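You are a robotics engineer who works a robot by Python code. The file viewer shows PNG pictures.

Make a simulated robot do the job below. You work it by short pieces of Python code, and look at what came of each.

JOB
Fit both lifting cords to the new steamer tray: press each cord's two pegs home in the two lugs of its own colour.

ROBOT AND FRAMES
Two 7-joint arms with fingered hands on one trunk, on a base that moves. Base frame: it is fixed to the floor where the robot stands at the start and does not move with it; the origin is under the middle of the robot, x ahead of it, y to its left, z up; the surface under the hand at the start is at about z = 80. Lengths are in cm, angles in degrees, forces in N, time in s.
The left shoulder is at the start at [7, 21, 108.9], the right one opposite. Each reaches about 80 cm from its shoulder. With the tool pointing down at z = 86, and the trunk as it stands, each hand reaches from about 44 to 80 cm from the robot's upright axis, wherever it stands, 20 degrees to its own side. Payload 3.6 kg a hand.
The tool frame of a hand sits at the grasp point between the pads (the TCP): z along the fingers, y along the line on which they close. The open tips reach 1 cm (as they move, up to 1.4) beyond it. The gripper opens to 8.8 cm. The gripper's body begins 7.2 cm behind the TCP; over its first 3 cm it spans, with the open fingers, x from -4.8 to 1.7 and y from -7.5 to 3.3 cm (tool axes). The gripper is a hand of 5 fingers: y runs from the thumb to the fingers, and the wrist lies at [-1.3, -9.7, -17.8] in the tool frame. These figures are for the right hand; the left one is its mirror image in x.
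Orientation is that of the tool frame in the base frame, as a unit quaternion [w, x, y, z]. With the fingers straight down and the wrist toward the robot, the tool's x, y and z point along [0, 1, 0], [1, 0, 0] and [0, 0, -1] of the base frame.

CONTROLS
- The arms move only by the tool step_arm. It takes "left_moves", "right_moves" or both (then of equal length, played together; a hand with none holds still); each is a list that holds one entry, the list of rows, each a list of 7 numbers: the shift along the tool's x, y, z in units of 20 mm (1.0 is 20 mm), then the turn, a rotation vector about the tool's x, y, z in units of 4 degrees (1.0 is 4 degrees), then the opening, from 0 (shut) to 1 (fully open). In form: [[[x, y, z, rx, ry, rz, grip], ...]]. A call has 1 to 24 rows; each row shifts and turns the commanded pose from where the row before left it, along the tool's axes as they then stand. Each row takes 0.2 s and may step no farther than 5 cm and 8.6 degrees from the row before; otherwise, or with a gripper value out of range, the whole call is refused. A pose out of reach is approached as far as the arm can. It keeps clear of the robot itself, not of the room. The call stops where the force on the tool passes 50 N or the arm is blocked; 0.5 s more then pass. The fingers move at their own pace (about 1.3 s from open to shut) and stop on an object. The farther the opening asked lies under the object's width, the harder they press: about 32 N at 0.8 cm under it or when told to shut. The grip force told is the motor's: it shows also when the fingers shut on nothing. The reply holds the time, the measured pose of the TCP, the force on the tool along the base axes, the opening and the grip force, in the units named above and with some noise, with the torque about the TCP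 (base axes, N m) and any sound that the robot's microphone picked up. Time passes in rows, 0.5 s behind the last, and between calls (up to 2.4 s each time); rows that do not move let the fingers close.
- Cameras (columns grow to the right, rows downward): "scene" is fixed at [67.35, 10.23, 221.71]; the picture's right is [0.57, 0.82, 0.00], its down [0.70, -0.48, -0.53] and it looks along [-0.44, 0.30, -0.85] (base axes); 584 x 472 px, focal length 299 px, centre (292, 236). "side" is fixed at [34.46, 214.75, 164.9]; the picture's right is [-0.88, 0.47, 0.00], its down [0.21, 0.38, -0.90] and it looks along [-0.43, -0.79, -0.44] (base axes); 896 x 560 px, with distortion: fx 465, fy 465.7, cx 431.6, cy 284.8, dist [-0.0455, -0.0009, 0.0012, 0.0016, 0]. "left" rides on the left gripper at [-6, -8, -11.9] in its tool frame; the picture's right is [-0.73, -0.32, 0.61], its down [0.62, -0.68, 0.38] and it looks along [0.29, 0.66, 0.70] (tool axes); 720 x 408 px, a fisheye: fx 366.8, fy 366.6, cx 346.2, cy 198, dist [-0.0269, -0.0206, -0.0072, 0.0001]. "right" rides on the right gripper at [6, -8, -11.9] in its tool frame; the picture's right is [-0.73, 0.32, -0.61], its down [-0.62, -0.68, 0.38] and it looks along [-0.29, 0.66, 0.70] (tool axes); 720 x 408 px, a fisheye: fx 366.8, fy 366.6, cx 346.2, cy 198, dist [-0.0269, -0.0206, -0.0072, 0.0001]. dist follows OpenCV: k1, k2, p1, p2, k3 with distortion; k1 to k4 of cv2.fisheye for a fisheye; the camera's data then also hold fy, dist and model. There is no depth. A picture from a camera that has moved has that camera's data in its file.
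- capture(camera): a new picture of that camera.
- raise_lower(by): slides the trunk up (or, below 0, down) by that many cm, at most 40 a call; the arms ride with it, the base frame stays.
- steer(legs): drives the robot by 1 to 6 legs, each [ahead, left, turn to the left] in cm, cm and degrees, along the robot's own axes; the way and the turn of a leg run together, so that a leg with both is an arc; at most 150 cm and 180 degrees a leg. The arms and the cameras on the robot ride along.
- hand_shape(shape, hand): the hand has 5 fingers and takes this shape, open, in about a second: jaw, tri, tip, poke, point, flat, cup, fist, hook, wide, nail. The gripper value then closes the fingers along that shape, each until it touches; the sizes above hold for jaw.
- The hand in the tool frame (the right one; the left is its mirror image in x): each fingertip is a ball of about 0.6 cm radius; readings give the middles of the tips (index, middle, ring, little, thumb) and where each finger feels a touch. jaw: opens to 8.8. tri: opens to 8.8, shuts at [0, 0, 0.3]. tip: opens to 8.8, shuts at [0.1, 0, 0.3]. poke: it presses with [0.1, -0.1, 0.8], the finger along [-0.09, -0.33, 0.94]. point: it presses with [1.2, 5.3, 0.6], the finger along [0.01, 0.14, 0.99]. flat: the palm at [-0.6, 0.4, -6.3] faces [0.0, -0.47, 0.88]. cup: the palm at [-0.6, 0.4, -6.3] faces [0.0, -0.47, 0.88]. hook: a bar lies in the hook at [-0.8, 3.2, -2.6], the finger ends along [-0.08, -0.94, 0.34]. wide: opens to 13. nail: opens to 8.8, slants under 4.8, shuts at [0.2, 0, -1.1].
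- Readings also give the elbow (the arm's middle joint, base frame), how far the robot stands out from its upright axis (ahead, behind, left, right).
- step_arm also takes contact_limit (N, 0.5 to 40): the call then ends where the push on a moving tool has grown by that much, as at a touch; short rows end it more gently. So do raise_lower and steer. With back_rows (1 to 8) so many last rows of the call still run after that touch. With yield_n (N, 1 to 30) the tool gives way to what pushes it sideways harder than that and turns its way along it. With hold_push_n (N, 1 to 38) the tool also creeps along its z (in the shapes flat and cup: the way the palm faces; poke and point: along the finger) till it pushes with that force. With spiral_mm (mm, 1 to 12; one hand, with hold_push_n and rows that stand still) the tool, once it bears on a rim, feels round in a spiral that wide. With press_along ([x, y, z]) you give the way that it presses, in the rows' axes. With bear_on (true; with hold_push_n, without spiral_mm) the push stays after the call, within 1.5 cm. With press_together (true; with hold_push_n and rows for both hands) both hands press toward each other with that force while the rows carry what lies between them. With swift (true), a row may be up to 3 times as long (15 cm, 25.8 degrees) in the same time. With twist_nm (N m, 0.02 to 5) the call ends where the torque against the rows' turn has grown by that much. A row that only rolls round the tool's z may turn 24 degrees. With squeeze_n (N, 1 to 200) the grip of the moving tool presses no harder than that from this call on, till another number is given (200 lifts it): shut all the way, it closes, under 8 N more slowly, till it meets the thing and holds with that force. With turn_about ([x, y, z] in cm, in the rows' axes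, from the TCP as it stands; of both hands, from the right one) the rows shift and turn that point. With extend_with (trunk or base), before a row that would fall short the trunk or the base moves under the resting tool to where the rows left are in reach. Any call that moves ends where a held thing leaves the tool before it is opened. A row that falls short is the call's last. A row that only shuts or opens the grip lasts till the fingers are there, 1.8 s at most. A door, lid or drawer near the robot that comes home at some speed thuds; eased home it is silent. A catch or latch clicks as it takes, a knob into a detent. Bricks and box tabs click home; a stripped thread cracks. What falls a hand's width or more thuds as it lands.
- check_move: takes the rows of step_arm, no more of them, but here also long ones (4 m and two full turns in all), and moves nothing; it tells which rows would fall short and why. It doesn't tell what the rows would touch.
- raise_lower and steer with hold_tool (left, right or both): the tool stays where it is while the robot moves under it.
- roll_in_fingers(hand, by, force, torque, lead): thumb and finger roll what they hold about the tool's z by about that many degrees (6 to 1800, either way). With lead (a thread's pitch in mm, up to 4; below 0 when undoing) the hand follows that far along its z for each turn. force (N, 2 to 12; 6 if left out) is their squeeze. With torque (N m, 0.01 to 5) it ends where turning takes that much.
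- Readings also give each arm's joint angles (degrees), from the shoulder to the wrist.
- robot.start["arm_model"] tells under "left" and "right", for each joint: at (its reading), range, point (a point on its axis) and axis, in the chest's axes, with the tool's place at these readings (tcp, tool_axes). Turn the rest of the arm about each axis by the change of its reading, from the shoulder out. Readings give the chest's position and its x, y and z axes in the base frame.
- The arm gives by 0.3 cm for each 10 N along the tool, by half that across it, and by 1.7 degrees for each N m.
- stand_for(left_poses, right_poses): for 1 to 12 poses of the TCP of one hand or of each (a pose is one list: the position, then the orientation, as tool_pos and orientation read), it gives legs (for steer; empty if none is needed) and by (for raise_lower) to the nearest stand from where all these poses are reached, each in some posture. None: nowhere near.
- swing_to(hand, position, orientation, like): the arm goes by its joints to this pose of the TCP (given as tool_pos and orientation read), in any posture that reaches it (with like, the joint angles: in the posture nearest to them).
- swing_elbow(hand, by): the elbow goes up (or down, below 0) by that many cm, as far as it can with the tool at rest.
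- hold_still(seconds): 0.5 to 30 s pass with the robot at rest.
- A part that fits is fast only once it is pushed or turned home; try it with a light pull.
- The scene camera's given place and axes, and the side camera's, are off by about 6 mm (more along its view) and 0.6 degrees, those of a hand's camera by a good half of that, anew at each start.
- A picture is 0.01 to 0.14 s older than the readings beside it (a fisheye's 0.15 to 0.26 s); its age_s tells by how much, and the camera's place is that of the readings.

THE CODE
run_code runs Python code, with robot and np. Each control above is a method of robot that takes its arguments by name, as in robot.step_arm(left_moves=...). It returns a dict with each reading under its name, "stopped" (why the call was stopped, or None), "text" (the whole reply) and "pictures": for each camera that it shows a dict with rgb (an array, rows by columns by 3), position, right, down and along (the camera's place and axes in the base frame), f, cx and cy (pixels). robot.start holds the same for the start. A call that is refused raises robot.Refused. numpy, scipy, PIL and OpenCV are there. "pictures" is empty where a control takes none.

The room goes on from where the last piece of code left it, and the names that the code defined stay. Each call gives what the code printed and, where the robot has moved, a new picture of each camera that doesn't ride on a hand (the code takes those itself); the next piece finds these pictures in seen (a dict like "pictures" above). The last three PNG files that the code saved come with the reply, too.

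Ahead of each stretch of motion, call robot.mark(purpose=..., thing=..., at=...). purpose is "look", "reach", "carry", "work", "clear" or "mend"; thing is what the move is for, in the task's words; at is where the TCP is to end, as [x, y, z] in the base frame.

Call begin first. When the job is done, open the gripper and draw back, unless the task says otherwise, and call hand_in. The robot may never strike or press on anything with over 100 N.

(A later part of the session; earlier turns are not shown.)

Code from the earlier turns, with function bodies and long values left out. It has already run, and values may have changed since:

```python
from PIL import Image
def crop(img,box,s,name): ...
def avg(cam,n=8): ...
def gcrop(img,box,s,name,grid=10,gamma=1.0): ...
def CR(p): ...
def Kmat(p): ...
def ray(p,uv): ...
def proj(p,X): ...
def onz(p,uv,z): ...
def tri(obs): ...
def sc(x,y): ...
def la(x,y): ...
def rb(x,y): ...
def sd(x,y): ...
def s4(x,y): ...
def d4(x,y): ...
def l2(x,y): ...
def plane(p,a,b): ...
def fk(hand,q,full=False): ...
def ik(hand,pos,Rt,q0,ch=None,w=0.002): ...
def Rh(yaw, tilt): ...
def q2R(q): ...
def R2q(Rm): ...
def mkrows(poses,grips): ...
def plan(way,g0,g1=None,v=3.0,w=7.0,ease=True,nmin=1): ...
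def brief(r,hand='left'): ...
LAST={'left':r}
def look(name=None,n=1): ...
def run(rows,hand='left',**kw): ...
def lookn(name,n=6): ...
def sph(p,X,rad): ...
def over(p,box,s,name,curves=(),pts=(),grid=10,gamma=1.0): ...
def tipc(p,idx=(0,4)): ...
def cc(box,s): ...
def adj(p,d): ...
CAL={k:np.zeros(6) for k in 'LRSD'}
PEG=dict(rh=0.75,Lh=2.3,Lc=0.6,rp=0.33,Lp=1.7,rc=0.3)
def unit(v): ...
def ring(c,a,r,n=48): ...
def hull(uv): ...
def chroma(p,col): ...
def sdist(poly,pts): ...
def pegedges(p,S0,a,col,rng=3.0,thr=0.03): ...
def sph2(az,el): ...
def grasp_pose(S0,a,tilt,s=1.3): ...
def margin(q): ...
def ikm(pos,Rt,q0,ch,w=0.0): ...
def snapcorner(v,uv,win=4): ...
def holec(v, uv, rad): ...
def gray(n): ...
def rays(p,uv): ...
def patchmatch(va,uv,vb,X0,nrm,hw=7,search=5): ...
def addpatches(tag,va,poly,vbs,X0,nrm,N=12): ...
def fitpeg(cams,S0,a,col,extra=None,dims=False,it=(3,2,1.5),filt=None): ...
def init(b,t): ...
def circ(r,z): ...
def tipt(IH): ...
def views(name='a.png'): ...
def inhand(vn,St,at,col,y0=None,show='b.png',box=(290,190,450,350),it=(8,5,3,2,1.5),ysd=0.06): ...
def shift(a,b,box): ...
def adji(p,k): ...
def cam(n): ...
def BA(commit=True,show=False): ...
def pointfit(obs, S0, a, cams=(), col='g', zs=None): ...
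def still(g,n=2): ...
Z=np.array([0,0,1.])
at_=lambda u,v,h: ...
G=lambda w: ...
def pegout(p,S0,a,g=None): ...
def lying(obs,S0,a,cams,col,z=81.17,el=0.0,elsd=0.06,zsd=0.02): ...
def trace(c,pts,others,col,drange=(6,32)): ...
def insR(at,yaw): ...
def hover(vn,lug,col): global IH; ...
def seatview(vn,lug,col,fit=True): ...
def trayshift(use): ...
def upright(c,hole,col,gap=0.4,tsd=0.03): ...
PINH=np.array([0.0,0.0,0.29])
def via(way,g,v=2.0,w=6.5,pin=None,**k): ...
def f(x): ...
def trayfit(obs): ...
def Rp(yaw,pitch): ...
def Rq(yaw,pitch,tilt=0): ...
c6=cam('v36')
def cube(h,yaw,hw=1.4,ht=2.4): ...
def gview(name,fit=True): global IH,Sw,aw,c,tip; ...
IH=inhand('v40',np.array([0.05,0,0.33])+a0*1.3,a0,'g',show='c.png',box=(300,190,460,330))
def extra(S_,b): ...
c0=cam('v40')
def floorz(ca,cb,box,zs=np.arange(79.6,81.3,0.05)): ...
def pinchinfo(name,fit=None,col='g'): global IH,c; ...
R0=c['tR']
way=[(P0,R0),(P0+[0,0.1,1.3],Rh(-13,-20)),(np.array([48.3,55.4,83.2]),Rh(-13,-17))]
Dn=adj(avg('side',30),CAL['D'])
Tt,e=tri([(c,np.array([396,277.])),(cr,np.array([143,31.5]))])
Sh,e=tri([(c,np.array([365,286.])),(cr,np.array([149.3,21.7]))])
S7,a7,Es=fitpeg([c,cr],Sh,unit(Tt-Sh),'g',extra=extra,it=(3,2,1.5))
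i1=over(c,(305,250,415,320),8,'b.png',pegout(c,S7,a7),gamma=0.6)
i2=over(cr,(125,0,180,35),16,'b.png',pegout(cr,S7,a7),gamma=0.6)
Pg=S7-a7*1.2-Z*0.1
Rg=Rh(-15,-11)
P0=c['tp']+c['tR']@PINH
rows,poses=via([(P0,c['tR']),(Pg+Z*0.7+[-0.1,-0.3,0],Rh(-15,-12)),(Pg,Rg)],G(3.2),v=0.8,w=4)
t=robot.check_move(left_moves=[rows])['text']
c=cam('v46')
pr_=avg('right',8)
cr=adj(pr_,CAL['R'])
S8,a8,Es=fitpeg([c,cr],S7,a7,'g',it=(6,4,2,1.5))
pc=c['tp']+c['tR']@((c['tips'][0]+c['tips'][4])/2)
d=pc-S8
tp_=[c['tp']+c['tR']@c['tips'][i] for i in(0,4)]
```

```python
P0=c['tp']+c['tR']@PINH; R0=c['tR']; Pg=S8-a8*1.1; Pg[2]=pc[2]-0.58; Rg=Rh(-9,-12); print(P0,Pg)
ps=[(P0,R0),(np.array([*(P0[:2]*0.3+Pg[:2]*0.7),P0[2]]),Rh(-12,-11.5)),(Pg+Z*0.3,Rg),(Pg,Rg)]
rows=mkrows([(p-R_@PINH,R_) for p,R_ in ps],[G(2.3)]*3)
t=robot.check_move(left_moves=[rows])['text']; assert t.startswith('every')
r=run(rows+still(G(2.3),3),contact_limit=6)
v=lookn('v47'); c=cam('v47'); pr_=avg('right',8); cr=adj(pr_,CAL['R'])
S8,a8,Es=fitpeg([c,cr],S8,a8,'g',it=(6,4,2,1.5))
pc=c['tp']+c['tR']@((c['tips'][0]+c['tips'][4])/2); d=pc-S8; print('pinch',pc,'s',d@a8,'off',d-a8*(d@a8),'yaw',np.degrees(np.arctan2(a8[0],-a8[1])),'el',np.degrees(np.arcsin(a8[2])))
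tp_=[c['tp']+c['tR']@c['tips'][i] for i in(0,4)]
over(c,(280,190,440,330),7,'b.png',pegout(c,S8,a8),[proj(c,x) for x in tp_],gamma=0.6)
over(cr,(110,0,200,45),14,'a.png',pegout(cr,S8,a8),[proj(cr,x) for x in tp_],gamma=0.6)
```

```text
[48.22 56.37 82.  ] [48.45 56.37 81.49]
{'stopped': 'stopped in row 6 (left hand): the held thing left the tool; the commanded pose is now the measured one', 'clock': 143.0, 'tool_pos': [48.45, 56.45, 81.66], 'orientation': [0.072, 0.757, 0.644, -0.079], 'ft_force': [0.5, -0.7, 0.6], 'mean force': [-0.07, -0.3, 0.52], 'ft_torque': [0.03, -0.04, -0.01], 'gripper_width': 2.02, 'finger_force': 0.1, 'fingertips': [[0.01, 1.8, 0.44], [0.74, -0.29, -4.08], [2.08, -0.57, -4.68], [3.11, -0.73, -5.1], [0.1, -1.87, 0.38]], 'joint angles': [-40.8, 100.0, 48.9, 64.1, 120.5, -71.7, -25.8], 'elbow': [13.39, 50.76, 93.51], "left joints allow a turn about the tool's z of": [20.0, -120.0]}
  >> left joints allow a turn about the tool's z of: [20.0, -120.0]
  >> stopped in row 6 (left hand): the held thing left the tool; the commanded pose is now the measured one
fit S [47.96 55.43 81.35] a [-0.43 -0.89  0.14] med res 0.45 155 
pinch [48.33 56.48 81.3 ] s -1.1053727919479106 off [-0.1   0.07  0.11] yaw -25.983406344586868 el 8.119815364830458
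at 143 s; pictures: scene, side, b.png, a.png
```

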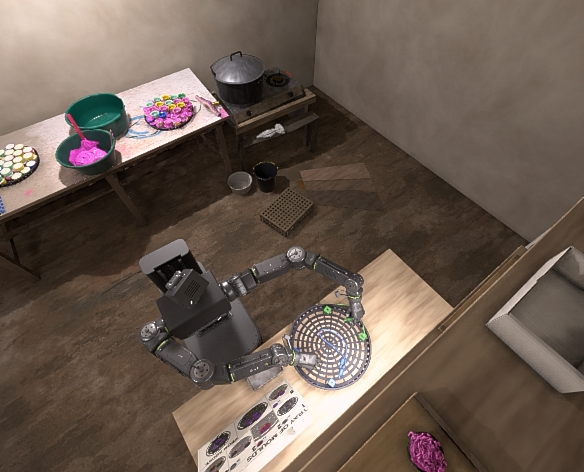

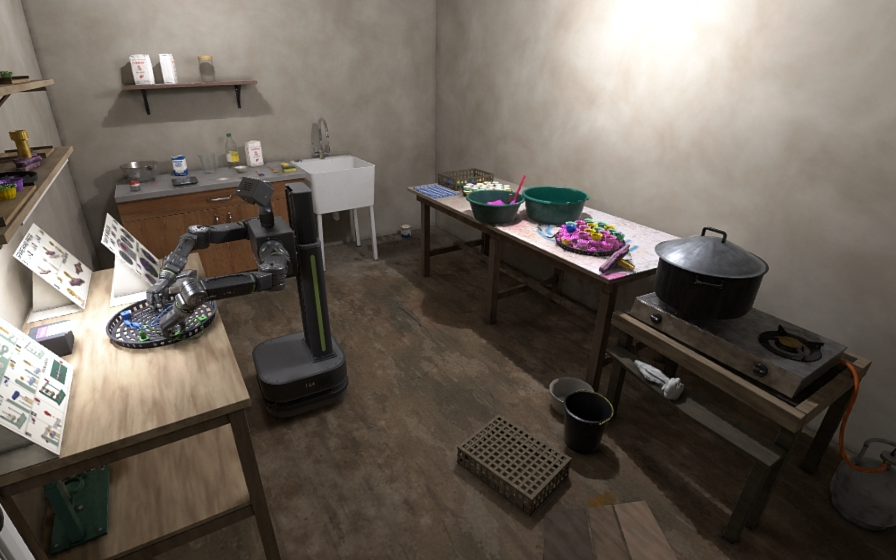

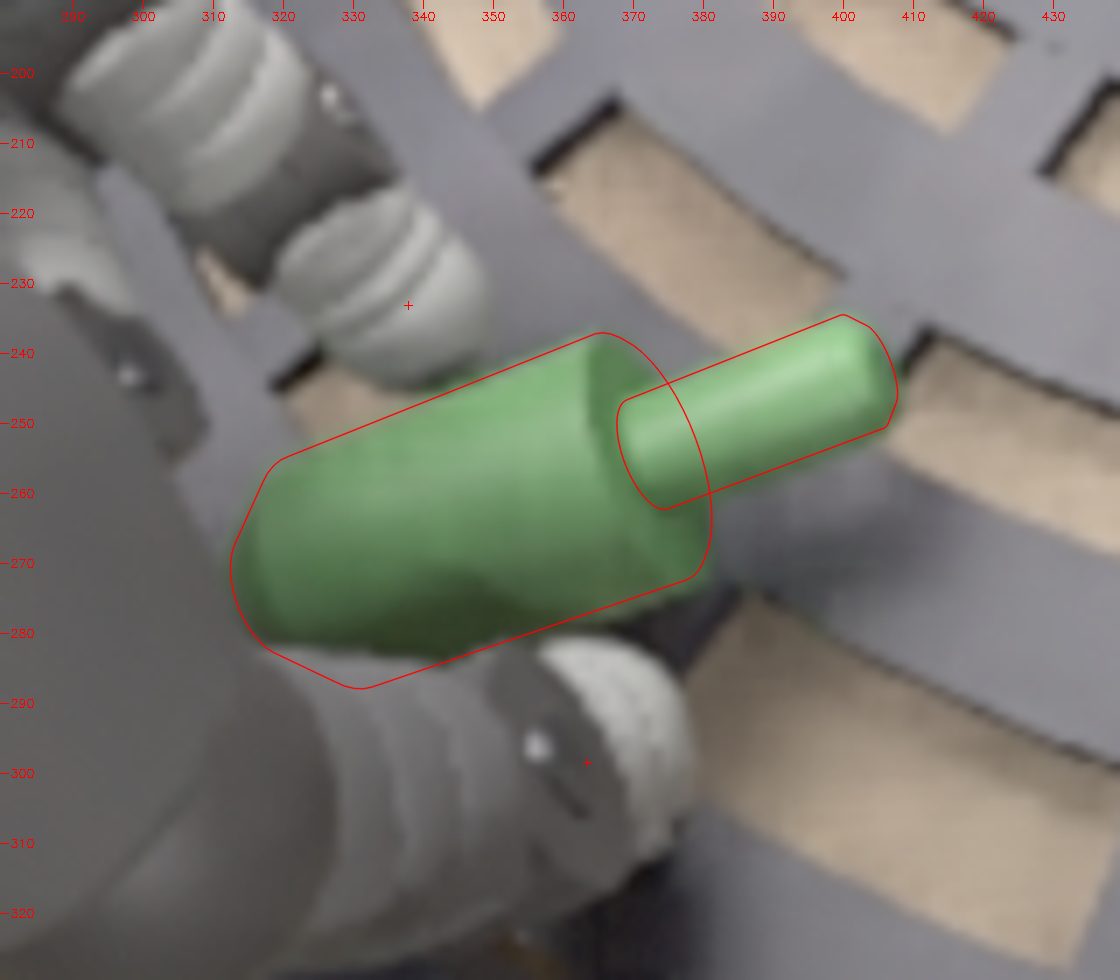

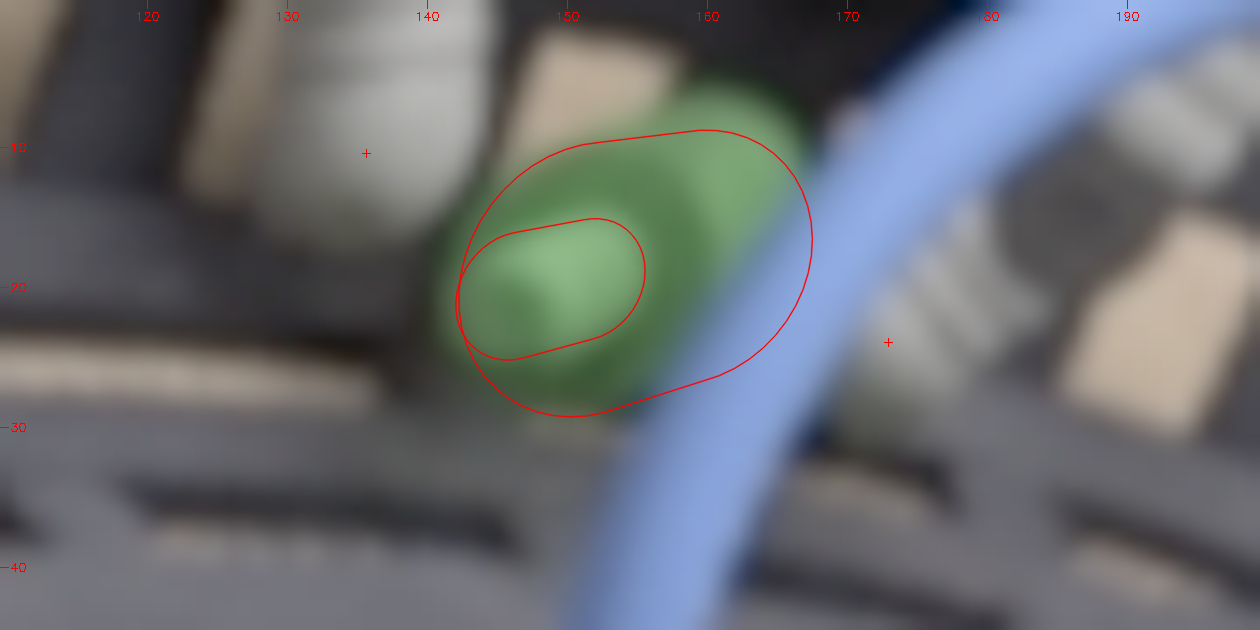

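```python
P0=c['tp']+c['tR']@PINH; R0=c['tR']; Pg=np.array([48.43,56.52,P0[2]+0.02]); Rg=Rh(-17,-13)
ps=[(P0,R0),((P0+Pg)/2,Rh(-13,-12.5)),(Pg,Rg)]
rows=mkrows([(p-R_@PINH,R_) for p,R_ in ps],[G(2.3),G(2.3)])
for yaw in(-15,-25,-35,-45):
    Ri=Rh(yaw,82); pv=np.array([39.25,50.47,85.8]); ps2=[(Pg-Rg@PINH,Rg),(np.array([46,53,88.]),Rh(-20,30)),(pv+Z*2.5,Ri),(pv-Z*1.6,Ri),(pv+Z*0.5,Rh(yaw,27))]
    print(yaw,robot.check_move(left_moves=[rows+mkrows(ps2,[0]*4)])['text'].split('\n')[0][:200])
t=robot.check_move(left_moves=[rows])['text']; assert t.startswith('every')
r=run(rows+still(0,2),squeeze_n=9)
pinchinfo('v48',(Rg.T@(S8-(Pg-Rg@PINH)),Rg.T@a8))
pr_=avg('right',8); cr=adj(pr_,CAL['R']); tp_=[c['tp']+c['tR']@c['tips'][i] for i in(0,4)]
over(cr,(110,0,200,45),14,'a.png',pegout(cr,c['tp']+c['tR']@IH[0],c['tR']@IH[1]),[proj(cr,x) for x in tp_],gamma=0.6)
```

```text
-15 left hand would fall short: row 5 (row 5: joint 4, 6 at its end (1 is at the shoulder); short by 4.0 cm and 0.0 degrees; another posture of the arm reaches the last pose; with extend_with the robot lo
-25 every row is in reach
-35 every row is in reach
-45 every row is in reach
{'stopped': None, 'clock': 145.4, 'tool_pos': [48.53, 56.38, 81.81], 'orientation': [0.067, 0.798, 0.592, -0.09], 'ft_force': [-0.2, -1.3, 2.1], 'mean force': [-0.03, -0.99, 0.68], 'ft_torque': [-0.01, 0.02, -0.01], 'gripper_width': 0.53, 'finger_force': 8.9, 'fingertips': [[0.0, 1.06, 0.39], [0.71, -0.17, -4.77], [2.11, -0.63, -5.16], [3.05, -0.73, -5.77], [0.0, -1.32, 0.31]], 'touch': [[-0.1, 0.67, 0.43], None, None, None, [0.02, -0.96, 0.37]], 'joint angles': [-45.8, 104.5, 49.4, 55.9, 129.5, -76.1, -37.3], 'elbow': [15.27, 50.4, 94.77], "left joints allow a turn about the tool's z of": [10.0, -120.0]}
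  >> left joints allow a turn about the tool's z of: [10.0, -120.0]
d 2.38 pinch [48.51 56.31 81.45]
0 [-0.1  -0.39  0.04] 0.4 world [-1.    0.03 -0.04]
4 [0.02 0.36 0.06] 0.37 world [ 0.95 -0.27 -0.17]
fit S [48.01 55.39 81.18] a [-0.42 -0.91 -0.04] med res 0.4 102 
in hand S [-0.94 -0.33  0.85] a [-0.96 -0.14  0.26] theta 74.9 pinch s -1.05 off [-0.07  0.06 -0.23] a.ax -0.128 tip [-2.47 -0.55  1.27]
at 145 s; pictures: scene, side, c.png, a.png
```

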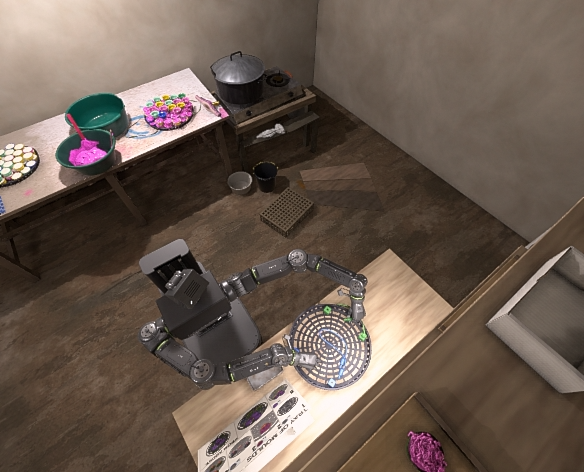

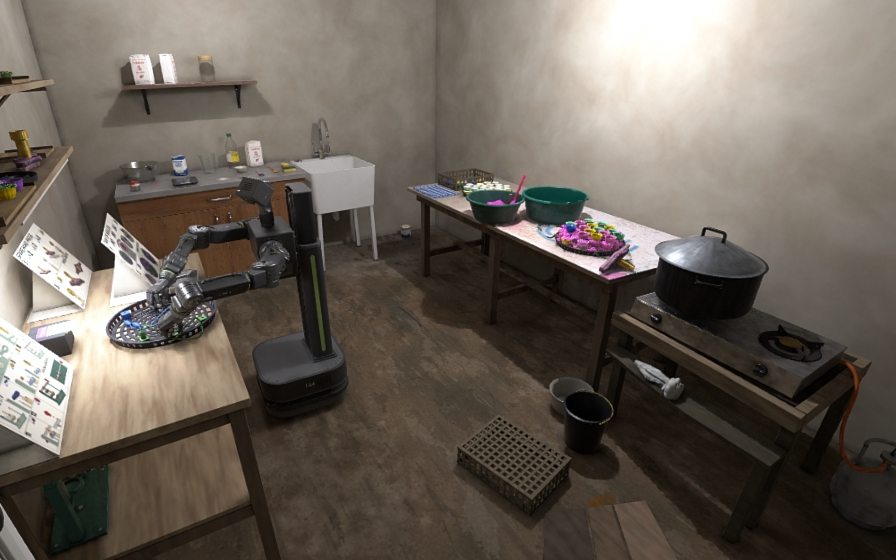

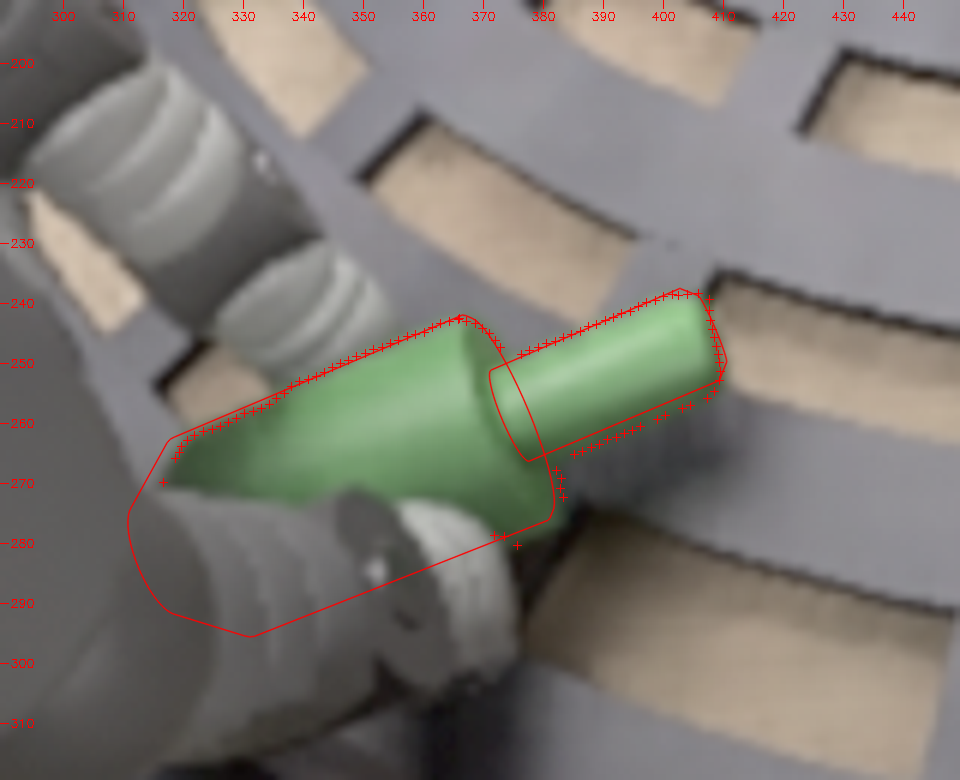

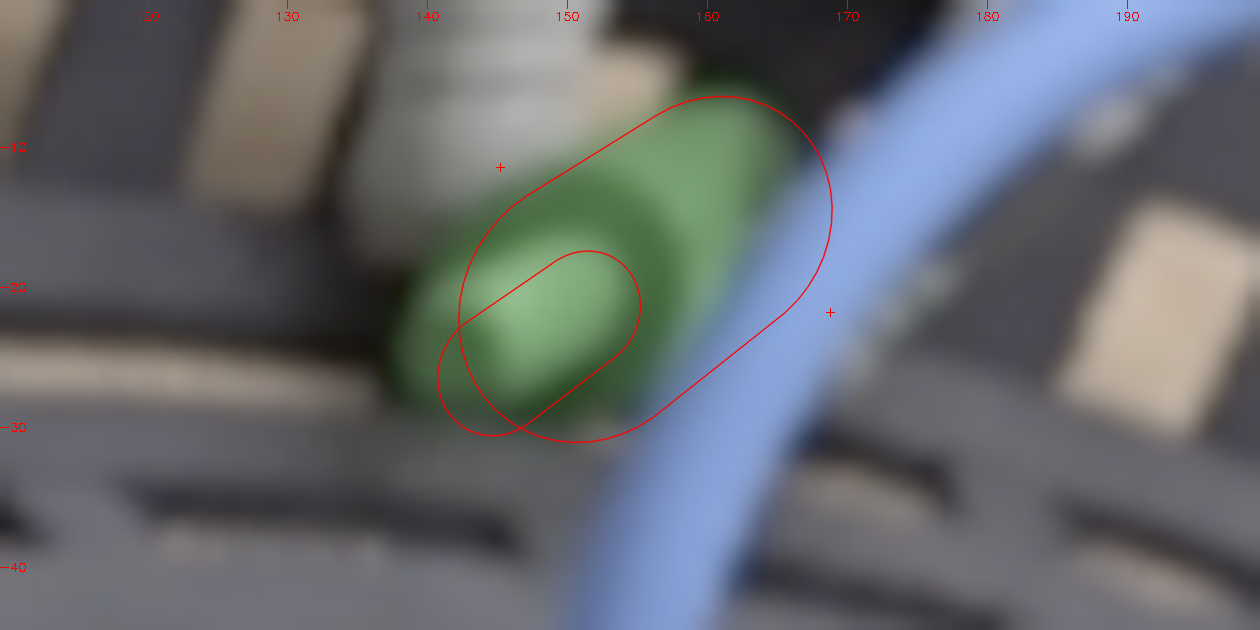

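```python
dv=c['tR'].T@np.array([0.02,0.08,-0.27])/2
r=run(still(0,1)+[[*map(float,dv/2),0,0,0,0]]*2+still(0,1),squeeze_n=1.5)
r=run(still(0,2),squeeze_n=10)
pinchinfo('v49',IH)
pr_=avg('right',8); cr=adj(pr_,CAL['R']); tp_=[c['tp']+c['tR']@c['tips'][i] for i in(0,4)]
over(cr,(110,0,200,45),14,'a.png',pegout(cr,c['tp']+c['tR']@IH[0],c['tR']@IH[1]),[proj(cr,x) for x in tp_],gamma=0.6)
```

```text
{'stopped': None, 'clock': 146.8, 'tool_pos': [48.59, 56.43, 81.76], 'orientation': [0.068, 0.799, 0.591, -0.09], 'ft_force': [0.4, -1.8, 5.7], 'ft_torque': [-0.04, -0.01, 0.0], 'gripper_width': 0.28, 'finger_force': 1.3, 'fingertips': [[-0.19, 1.13, 0.56], [0.73, -0.28, -4.29], [2.16, -0.51, -4.94], [3.14, -0.6, -5.5], [0.09, -1.41, 0.27]], 'touch': [[0.0, 0.74, 0.5], None, None, None, [-0.08, -0.98, 0.41]], 'joint angles': [-46.2, 104.7, 49.4, 55.5, 129.8, -76.0, -37.8], 'elbow': [15.52, 50.02, 94.69], "left joints allow a turn about the tool's z of": [10.0, -120.0]}
  >> left joints allow a turn about the tool's z of: [10.0, -120.0]
{'stopped': None, 'clock': 147.8, 'tool_pos': [48.57, 56.41, 81.78], 'orientation': [0.067, 0.799, 0.591, -0.09], 'ft_force': [0.6, -2.8, 5.3], 'mean force': [0.46, -1.62, 5.56], 'ft_torque': [0.01, -0.02, -0.07], 'gripper_width': 0.19, 'finger_force': 9.9, 'fingertips': [[-0.07, 1.02, 0.54], [0.66, -0.23, -4.7], [2.1, -0.46, -5.27], [3.13, -0.46, -5.81], [0.06, -1.41, 0.31]], 'touch': [[0.05, 0.68, 0.45], None, None, None, [-0.07, -1.0, 0.48]], 'joint angles': [-46.2, 104.7, 49.4, 55.5, 129.9, -76.1, -37.8], 'elbow': [15.52, 50.02, 94.69], "left joints allow a turn about the tool's z of": [10.0, -120.0]}
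  >> left joints allow a turn about the tool's z of: [10.0, -120.0]
d 2.44 pinch [48.51 56.43 81.37]
0 [ 0.12 -0.34 -0.09] 0.37 world [-0.77  0.62  0.16]
4 [-0.13  0.41  0.17] 0.46 world [ 0.75 -0.6  -0.29]
fit S [47.93 55.54 81.29] a [-0.5  -0.86  0.08] med res 0.44 110 
in hand S [-0.98 -0.49  0.72] a [-0.96 -0.23  0.13] theta 82.1 pinch s -1.05 off [-0.03  0.05 -0.16] a.ax -0.167 tip [-2.53 -0.86  0.94]
at 148 s; pictures: scene, side, c.png, a.png
```

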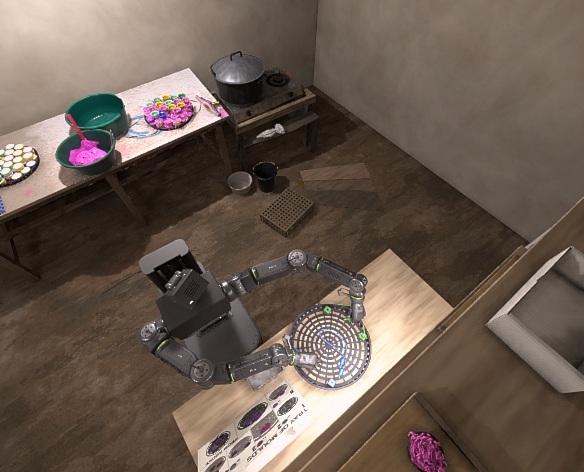

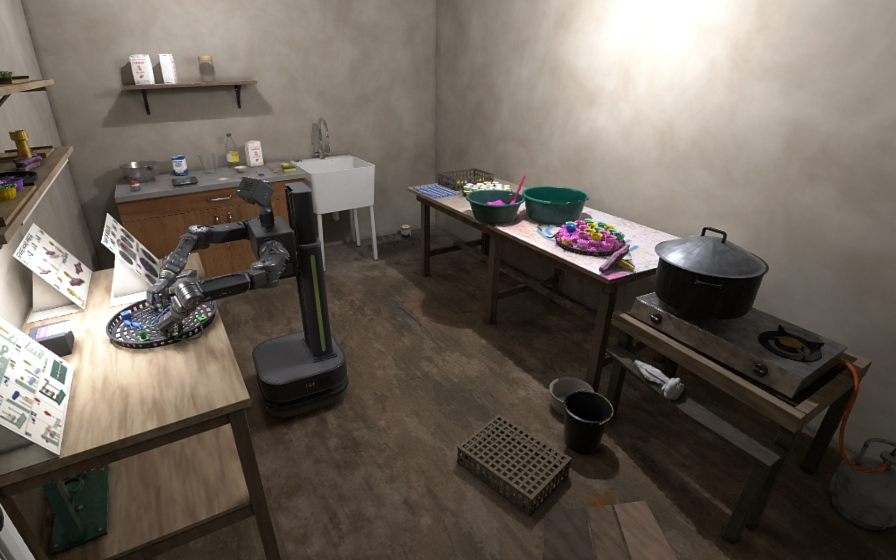

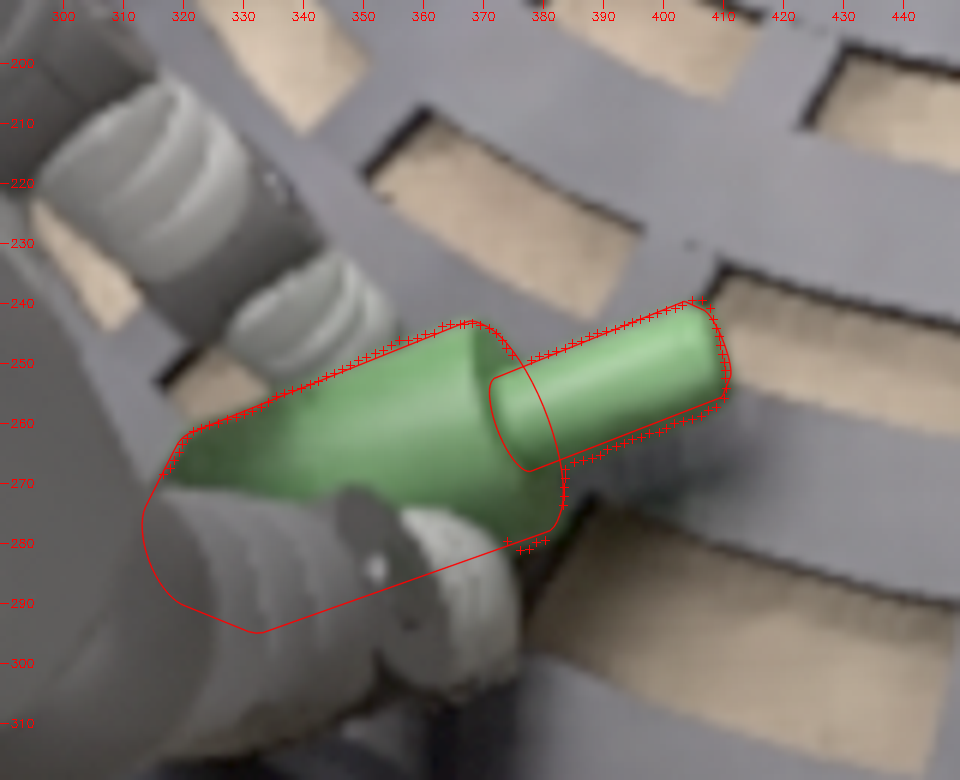

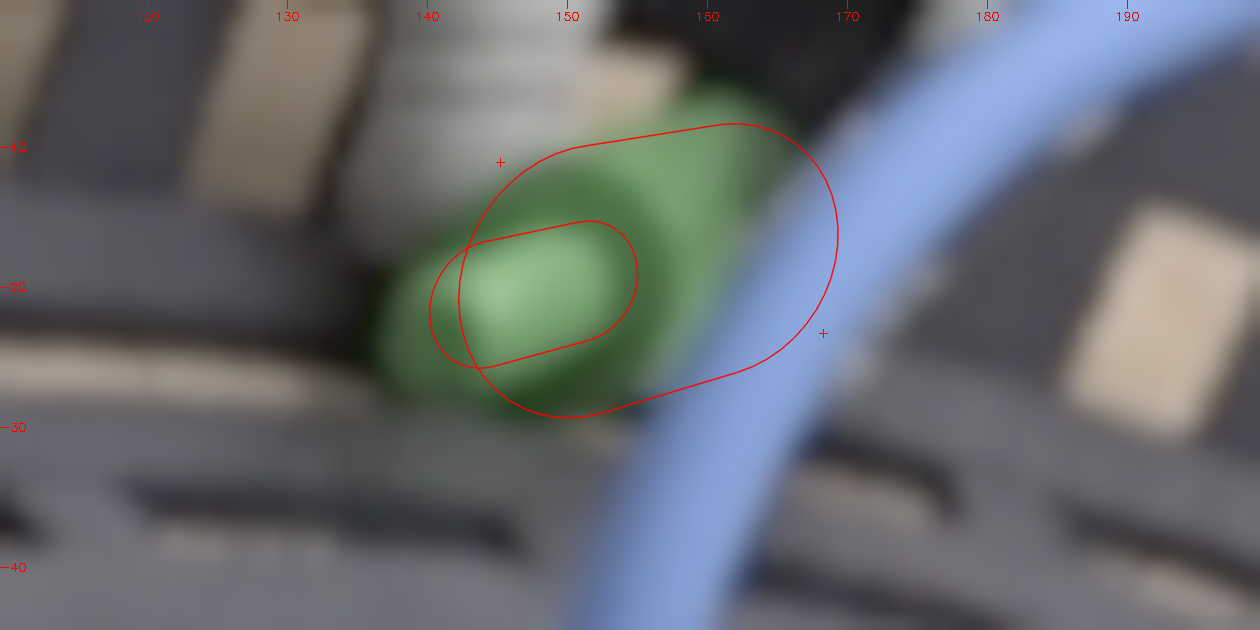

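```python
P0=c['tp']+c['tR']@PINH; R0=c['tR']
robot.mark(purpose='carry',thing='second peg of the green cord',at=[39.3,50.4,87.0])
way=[(P0-Z*0.25,R0),(P0+[0,-0.1,0.5],R0)]
rows=mkrows([(p-R_@PINH,R_) for p,R_ in way],[0])
r=run(rows,squeeze_n=12)
rows,poses=via([(P0+[0,-0.1,0.5],R0),(P0+[-0.1,-0.2,2.3],Rh(-17,-9)),(P0+[-0.6,-0.4,4.5],Rh(-19,3))],0,v=1.0,w=5)
r=run(rows+still(0,2),contact_limit=4)
pinchinfo('v50',IH)
over(c,(0,0,720,408),2,'b.png',grid=20)
Dn=adj(avg('side',20),CAL['D']); over(Dn,(135,295,215,348),17,'a.png',gamma=0.6)
```

```text
{'stopped': None, 'clock': 148.6, 'tool_pos': [48.65, 56.47, 82.32], 'orientation': [0.067, 0.799, 0.591, -0.09], 'ft_force': [-0.7, -0.5, -0.1], 'ft_torque': [0.03, 0.02, 0.01], 'gripper_width': 0.2, 'finger_force': 12.2, 'fingertips': [[0.0, 0.89, 0.5], [0.74, -0.22, -4.92], [2.12, -0.35, -5.53], [3.12, -0.52, -6.03], [0.06, -1.41, 0.31]], 'touch': [[-0.02, 0.64, 0.52], None, None, None, [0.06, -1.06, 0.46]], 'joint angles': [-45.3, 104.9, 49.4, 55.4, 129.4, -76.7, -37.2], 'elbow': [15.42, 50.02, 94.62], "left joints allow a turn about the tool's z of": [10.0, -120.0]}
  >> left joints allow a turn about the tool's z of: [10.0, -120.0]
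{'stopped': None, 'clock': 150.7, 'tool_pos': [48.04, 56.16, 86.35], 'orientation': [-0.016, 0.814, 0.581, 0.017], 'ft_force': [-1.6, 0.0, -0.2], 'mean force': [0.14, -0.01, 0.18], 'ft_torque': [-0.02, 0.02, 0.01], 'gripper_width': 0.2, 'finger_force': 12.2, 'fingertips': [[0.0, 0.89, 0.5], [0.74, -0.22, -4.92], [2.12, -0.35, -5.53], [3.12, -0.52, -6.03], [0.06, -1.41, 0.31]], 'touch': [[0.06, 0.55, 0.49], None, None, None, [-0.01, -0.99, 0.39]], 'joint angles': [-32.1, 100.8, 49.2, 69.9, 109.9, -75.8, -31.7], 'elbow': [12.85, 50.65, 94.94], "left joints allow a turn about the tool's z of": [20.0, -130.0]}
  >> left joints allow a turn about the tool's z of: [20.0, -130.0]
d 2.31 pinch [47.91 56.4  86.02]
0 [ 0.06 -0.34 -0.01] 0.35 world [-0.87  0.48  0.04]
4 [-0.07  0.42  0.08] 0.43 world [ 0.87 -0.46 -0.2 ]
fit S [47.42 55.6  85.56] a [-0.45 -0.86 -0.26] med res 0.43 111 
in hand S [-0.9  -0.46  0.83] a [-0.97 -0.14  0.21] theta 77.6 pinch s -1.02 off [-0.05  0.06 -0.21] a.ax -0.098 tip [-2.45 -0.68  1.17]
at 151 s; pictures: scene, side, c.png, b.png, a.png
```

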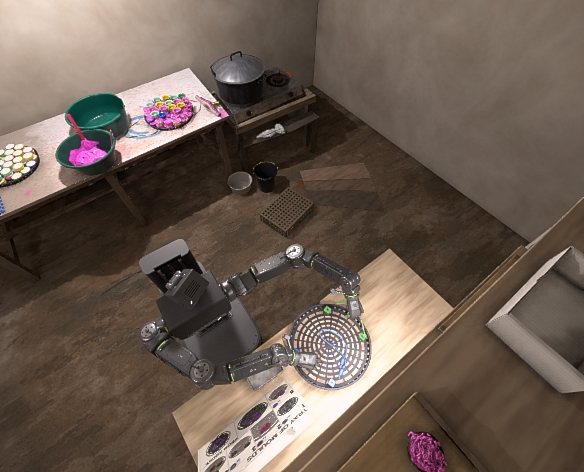

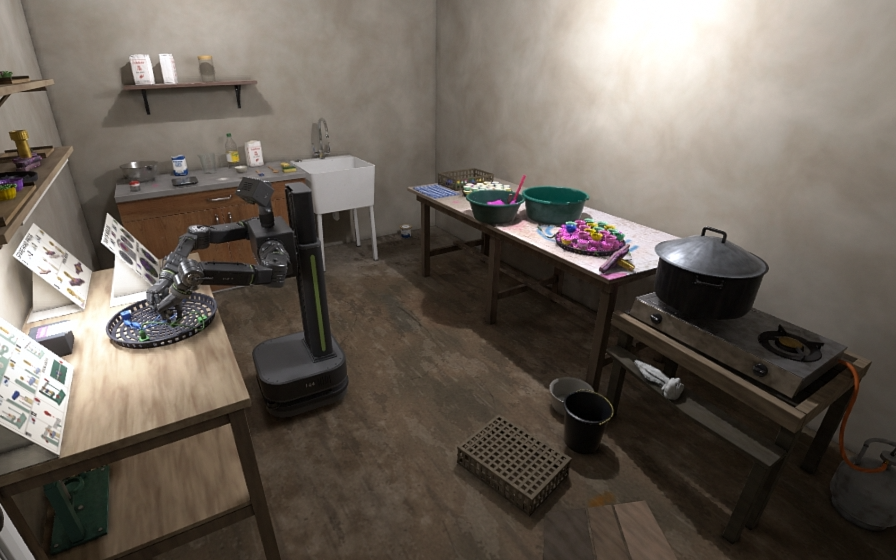

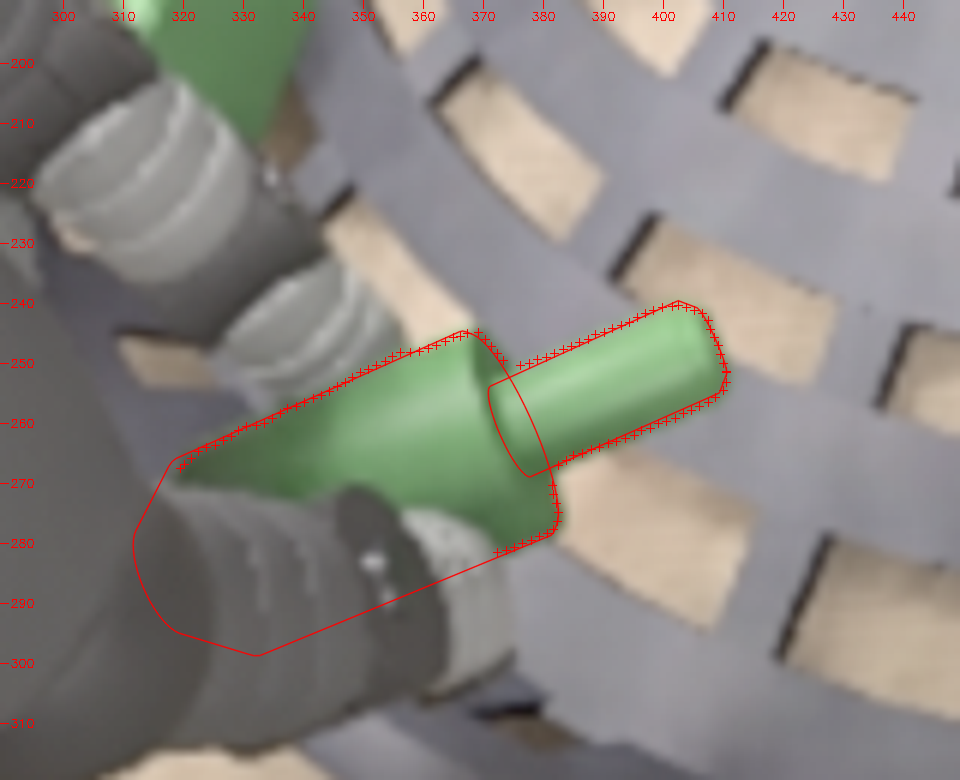

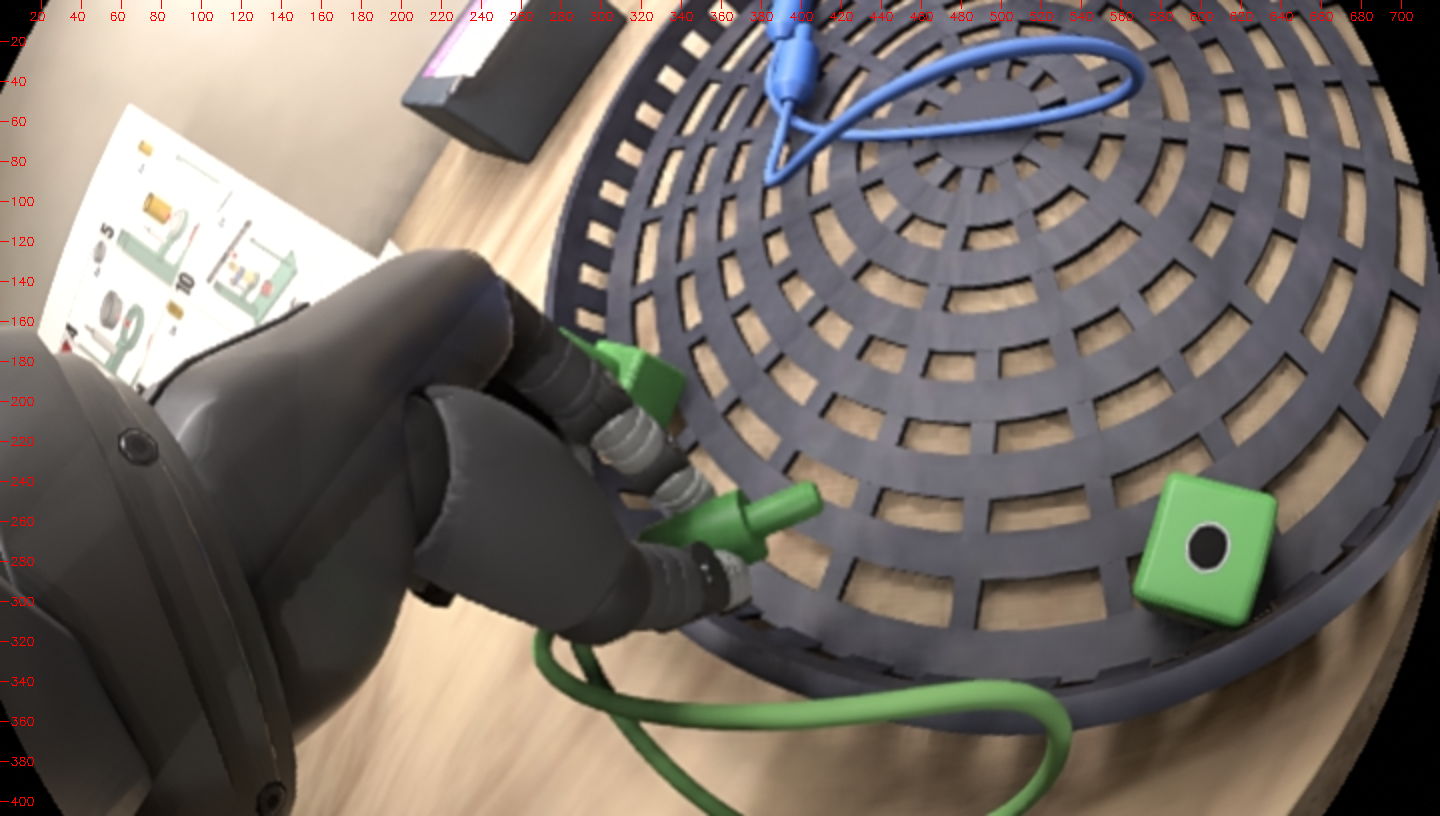

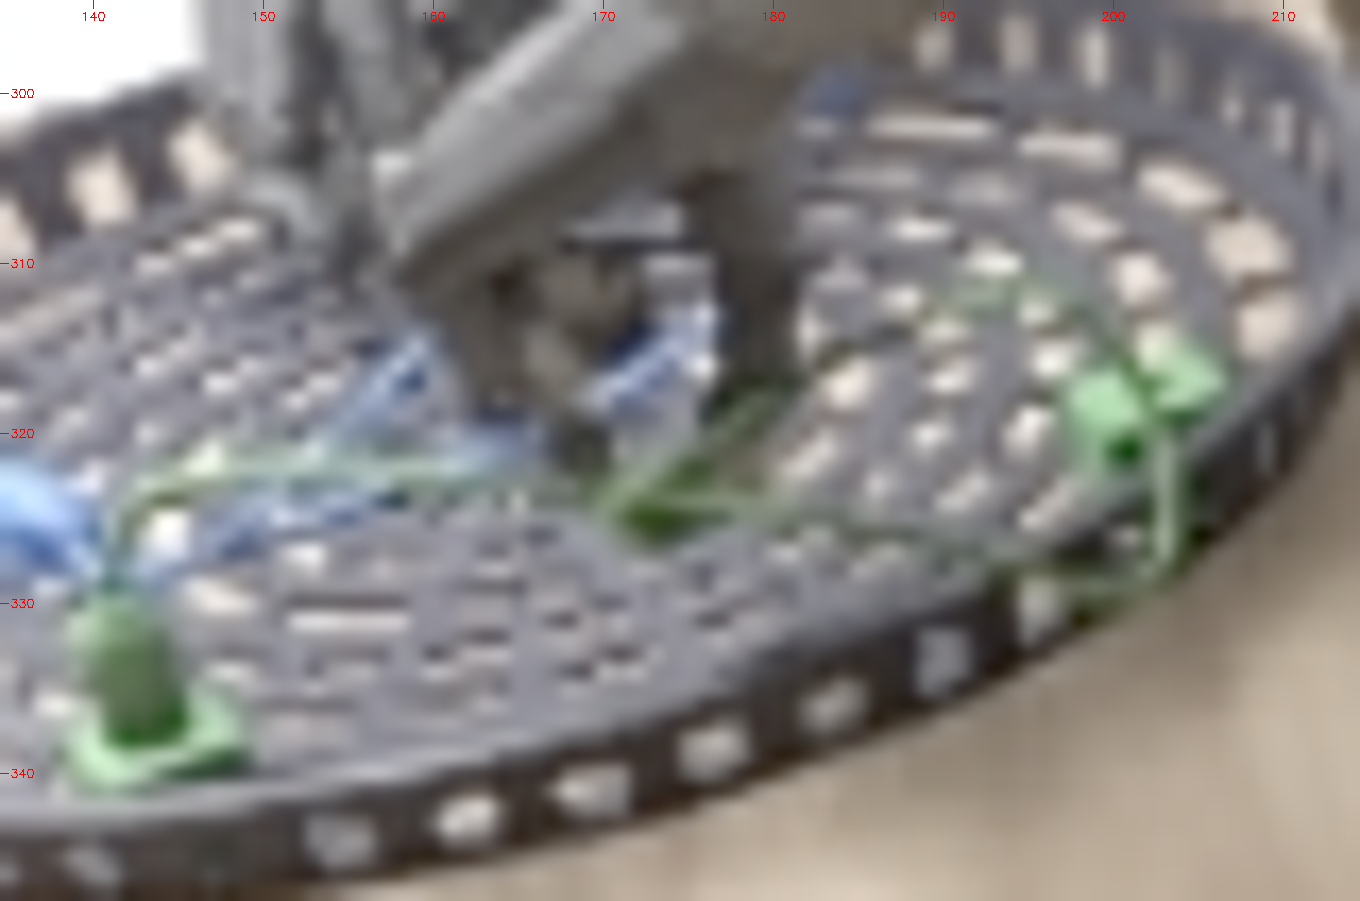

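```python
uv=holec('v50',(603.5,273),14); print(uv,onz(c,uv,82.84)); obsH=[(cam('v41'),np.array([569.52,346.36])),(c,uv),(c6,np.array([457.3,198.3])),(c0,np.array([402.5,241.5]))]
print(tri(obsH))
hole=np.array([39.27,50.48,83.05]); P0=c['tp']+c['tR']@PINH; R0=c['tR']
Ri=insR(IH[1],-30); ph=hole+Z*1.0-Ri@tipt(IH); Ph=ph+Ri@PINH; print(Ph)
way=[(P0,R0),(np.array([44.5,54,88.3]),Rh(-24,32)),(Ph+[0.6,0.5,1.8],Rh(-30,61))]
rows,poses=via(way,0,v=1.3,w=5.5)
ps=[poses[-1],(ph,Ri),(ph-Z*2.5,Ri),(ph-Z*0.3,Rh(-30,27)),(ph-Z*1.3,Rh(-30,27))]
t=robot.check_move(left_moves=[rows+mkrows(ps,[0]*4)])['text']; print(len(rows),t[:200]); assert t.startswith('every')
robot.mark(purpose='carry',thing='second peg of the green cord',at=[float(x) for x in ph])
r=run(rows+still(0,2))
pinchinfo('v51',IH)
over(c,(280,150,520,340),5,'b.png',pts=[proj(c,hole)],gamma=0.6)
Dn=adj(avg('side',20),CAL['D']); over(Dn,(135,285,225,345),15,'a.png',gamma=0.6)
```

```text
[603.43 273.1 ] [39.35 50.51 82.84]
(array([39.25, 50.48, 83.11]), [array([-0.6, -0.1]), array([ 2.1, -0.6]), array([-0.4, -1.3]), array([0.7, 2.9])])
[39.38 50.04 86.71]
14 left hand would fall short: row 16 (row 16: joint 4 at its end (1 is at the shoulder); short by 2.5 cm and 0.0 degrees; another posture of the arm reaches the last pose; with extend_with the robot loo
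Traceback (most recent call last):
  File "code116", line 8, in <module>
    t=robot.check_move(left_moves=[rows+mkrows(ps,[0]*4)])['text']; print(len(rows),t[:200]); assert t.startswith('every')
                                                                                                     ~~~~~~~~~~~~^^^^^^^^^
AssertionError
at 151 s; pictures: scene, side
```

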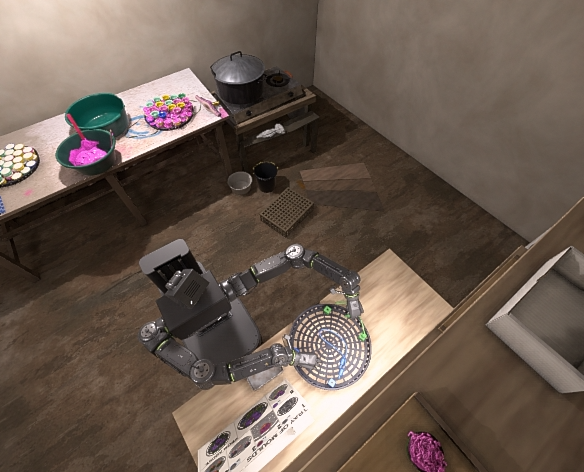

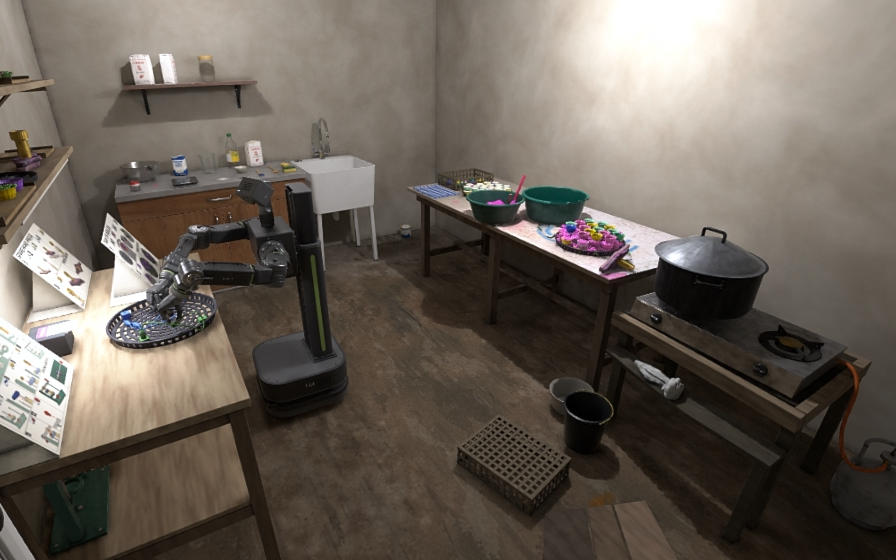

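```python
q=np.array(LAST['left']['left_joint angles']); ch=np.array(LAST['left']['chest position']); good=[]
for yaw in(-35,-40,-45,-50,-55):
    Ri=insR(IH[1],yaw); ph=hole+Z*1.0-Ri@tipt(IH); Ph=ph+Ri@PINH
    way=[(P0,R0),(np.array([44.5,54,88.3]),Rh((yaw-19)/2,32)),(Ph+[0.6,0.5,1.8],Rh(yaw,61))]
    rows,poses=via(way,0,v=1.3,w=5.5)
    ps=[poses[-1],(ph,Ri),(ph-Z*3,Ri),(ph-Z*0.3,Rh(yaw,27)),(ph-Z*1.5,Rh(yaw,27))]
    t=robot.check_move(left_moves=[rows+mkrows(ps,[0]*4)])['text']
    qq,e=ikm(ph-Z*2.5,Ri,np.array([-24,52,51,140,27,-67,-42.]),ch)
    print(yaw,t.split('\n')[0][:150],qq.round(0),round(e,2))
```

```text
-35 every row is in reach [-30.  42.  56. 142.  36. -51. -49.] 0.01
-40 every row is in reach [-32.  41.  60. 140.  47. -47. -57.] 0.0
-45 every row is in reach [-32.  40.  62. 137.  59. -45. -68.] 0.0
-50 every row is in reach [-26.  38.  63. 134.  71. -50. -81.] 0.0
-55 every row is in reach [-20.  36.  64. 131.  79. -56. -90.] 0.0
at 151 s; pictures: scene, side
```

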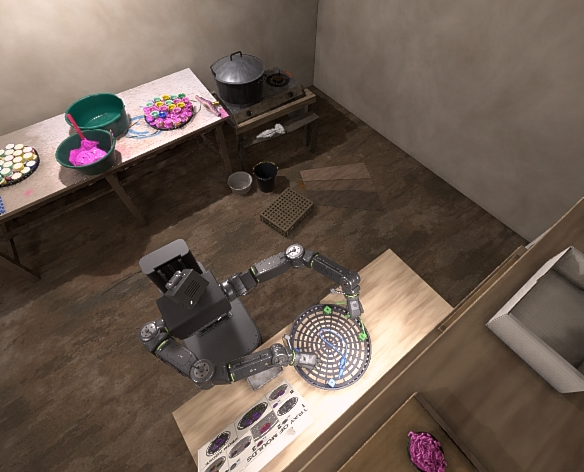

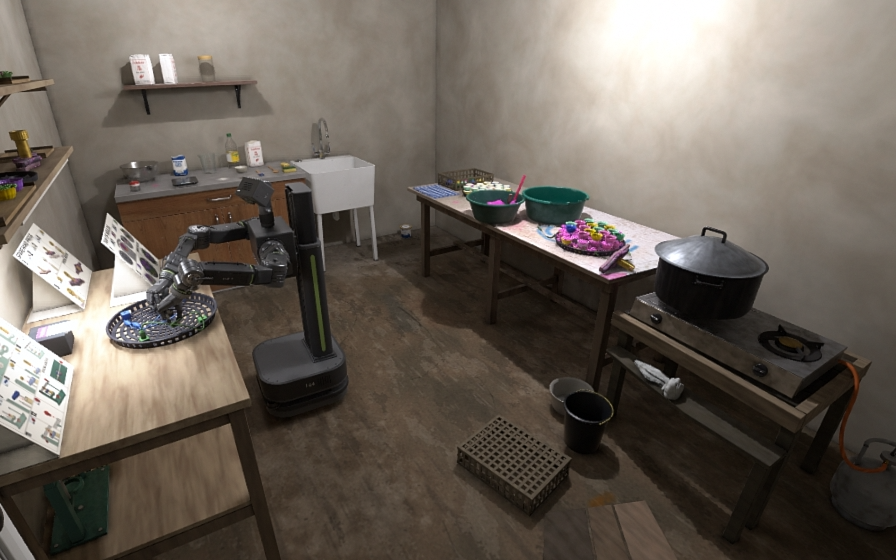

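```python
yaw=-39; Ri=insR(IH[1],yaw); ph=hole+Z*1.0-Ri@tipt(IH); Ph=ph+Ri@PINH
way=[(P0,R0),(np.array([44.5,54,88.3]),Rh(-26,32)),(Ph+[0.6,0.5,1.8],Rh(-37,61))]
rows,poses=via(way,0,v=1.3,w=5.5)
t=robot.check_move(left_moves=[rows])['text']; assert t.startswith('every')
robot.mark(purpose='carry',thing='second peg of the green cord',at=[float(x) for x in ph])
r=run(rows+still(0,2))
pinchinfo('v51',IH)
over(c,(280,150,520,340),5,'b.png',pts=[proj(c,hole)],gamma=0.6)
Dn=adj(avg('side',20),CAL['D']); over(Dn,(135,285,225,345),15,'a.png',gamma=0.6)
```

```text
{'stopped': 'stopped in row 16 (left hand): the held thing left the tool; the commanded pose is now the measured one', 'clock': 154.7, 'tool_pos': [39.51, 50.09, 88.48], 'orientation': [-0.226, 0.771, 0.385, 0.454], 'ft_force': [-1.1, 0.0, 0.0], 'mean force': [-0.17, 0.34, -0.31], 'ft_torque': [0.0, 0.03, 0.01], 'gripper_width': 0.15, 'finger_force': 10.5, 'fingertips': [[-0.27, 0.07, 0.09], [0.66, -0.24, -4.57], [2.04, -0.44, -5.37], [2.97, -0.58, -5.75], [0.04, -0.63, 0.15]], 'joint angles': [-36.3, 63.7, 74.1, 132.8, 63.4, -70.0, -43.6], 'elbow': [0.92, 49.89, 79.6], "left joints allow a turn about the tool's z of": [30.0, -50.0]}
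  >> left joints allow a turn about the tool's z of: [30.0, -50.0]
  >> stopped in row 16 (left hand): the held thing left the tool; the commanded pose is now the measured one
d 0.77 pinch [39.38 50.41 88.4 ]
fit S [38.07 50.2  87.18] a [-0.73 -0.13 -0.67] med res 0.29 24 
in hand S [-1.64 -1.2  -0.12] a [-0.85 -0.51 -0.15] theta 99.7 pinch s -1.8 off [-0.    0.01 -0.02] a.ax -0.105 tip [-3.01 -2.01 -0.36]
at 155 s; pictures: scene, side, c.png, b.png, a.png
```

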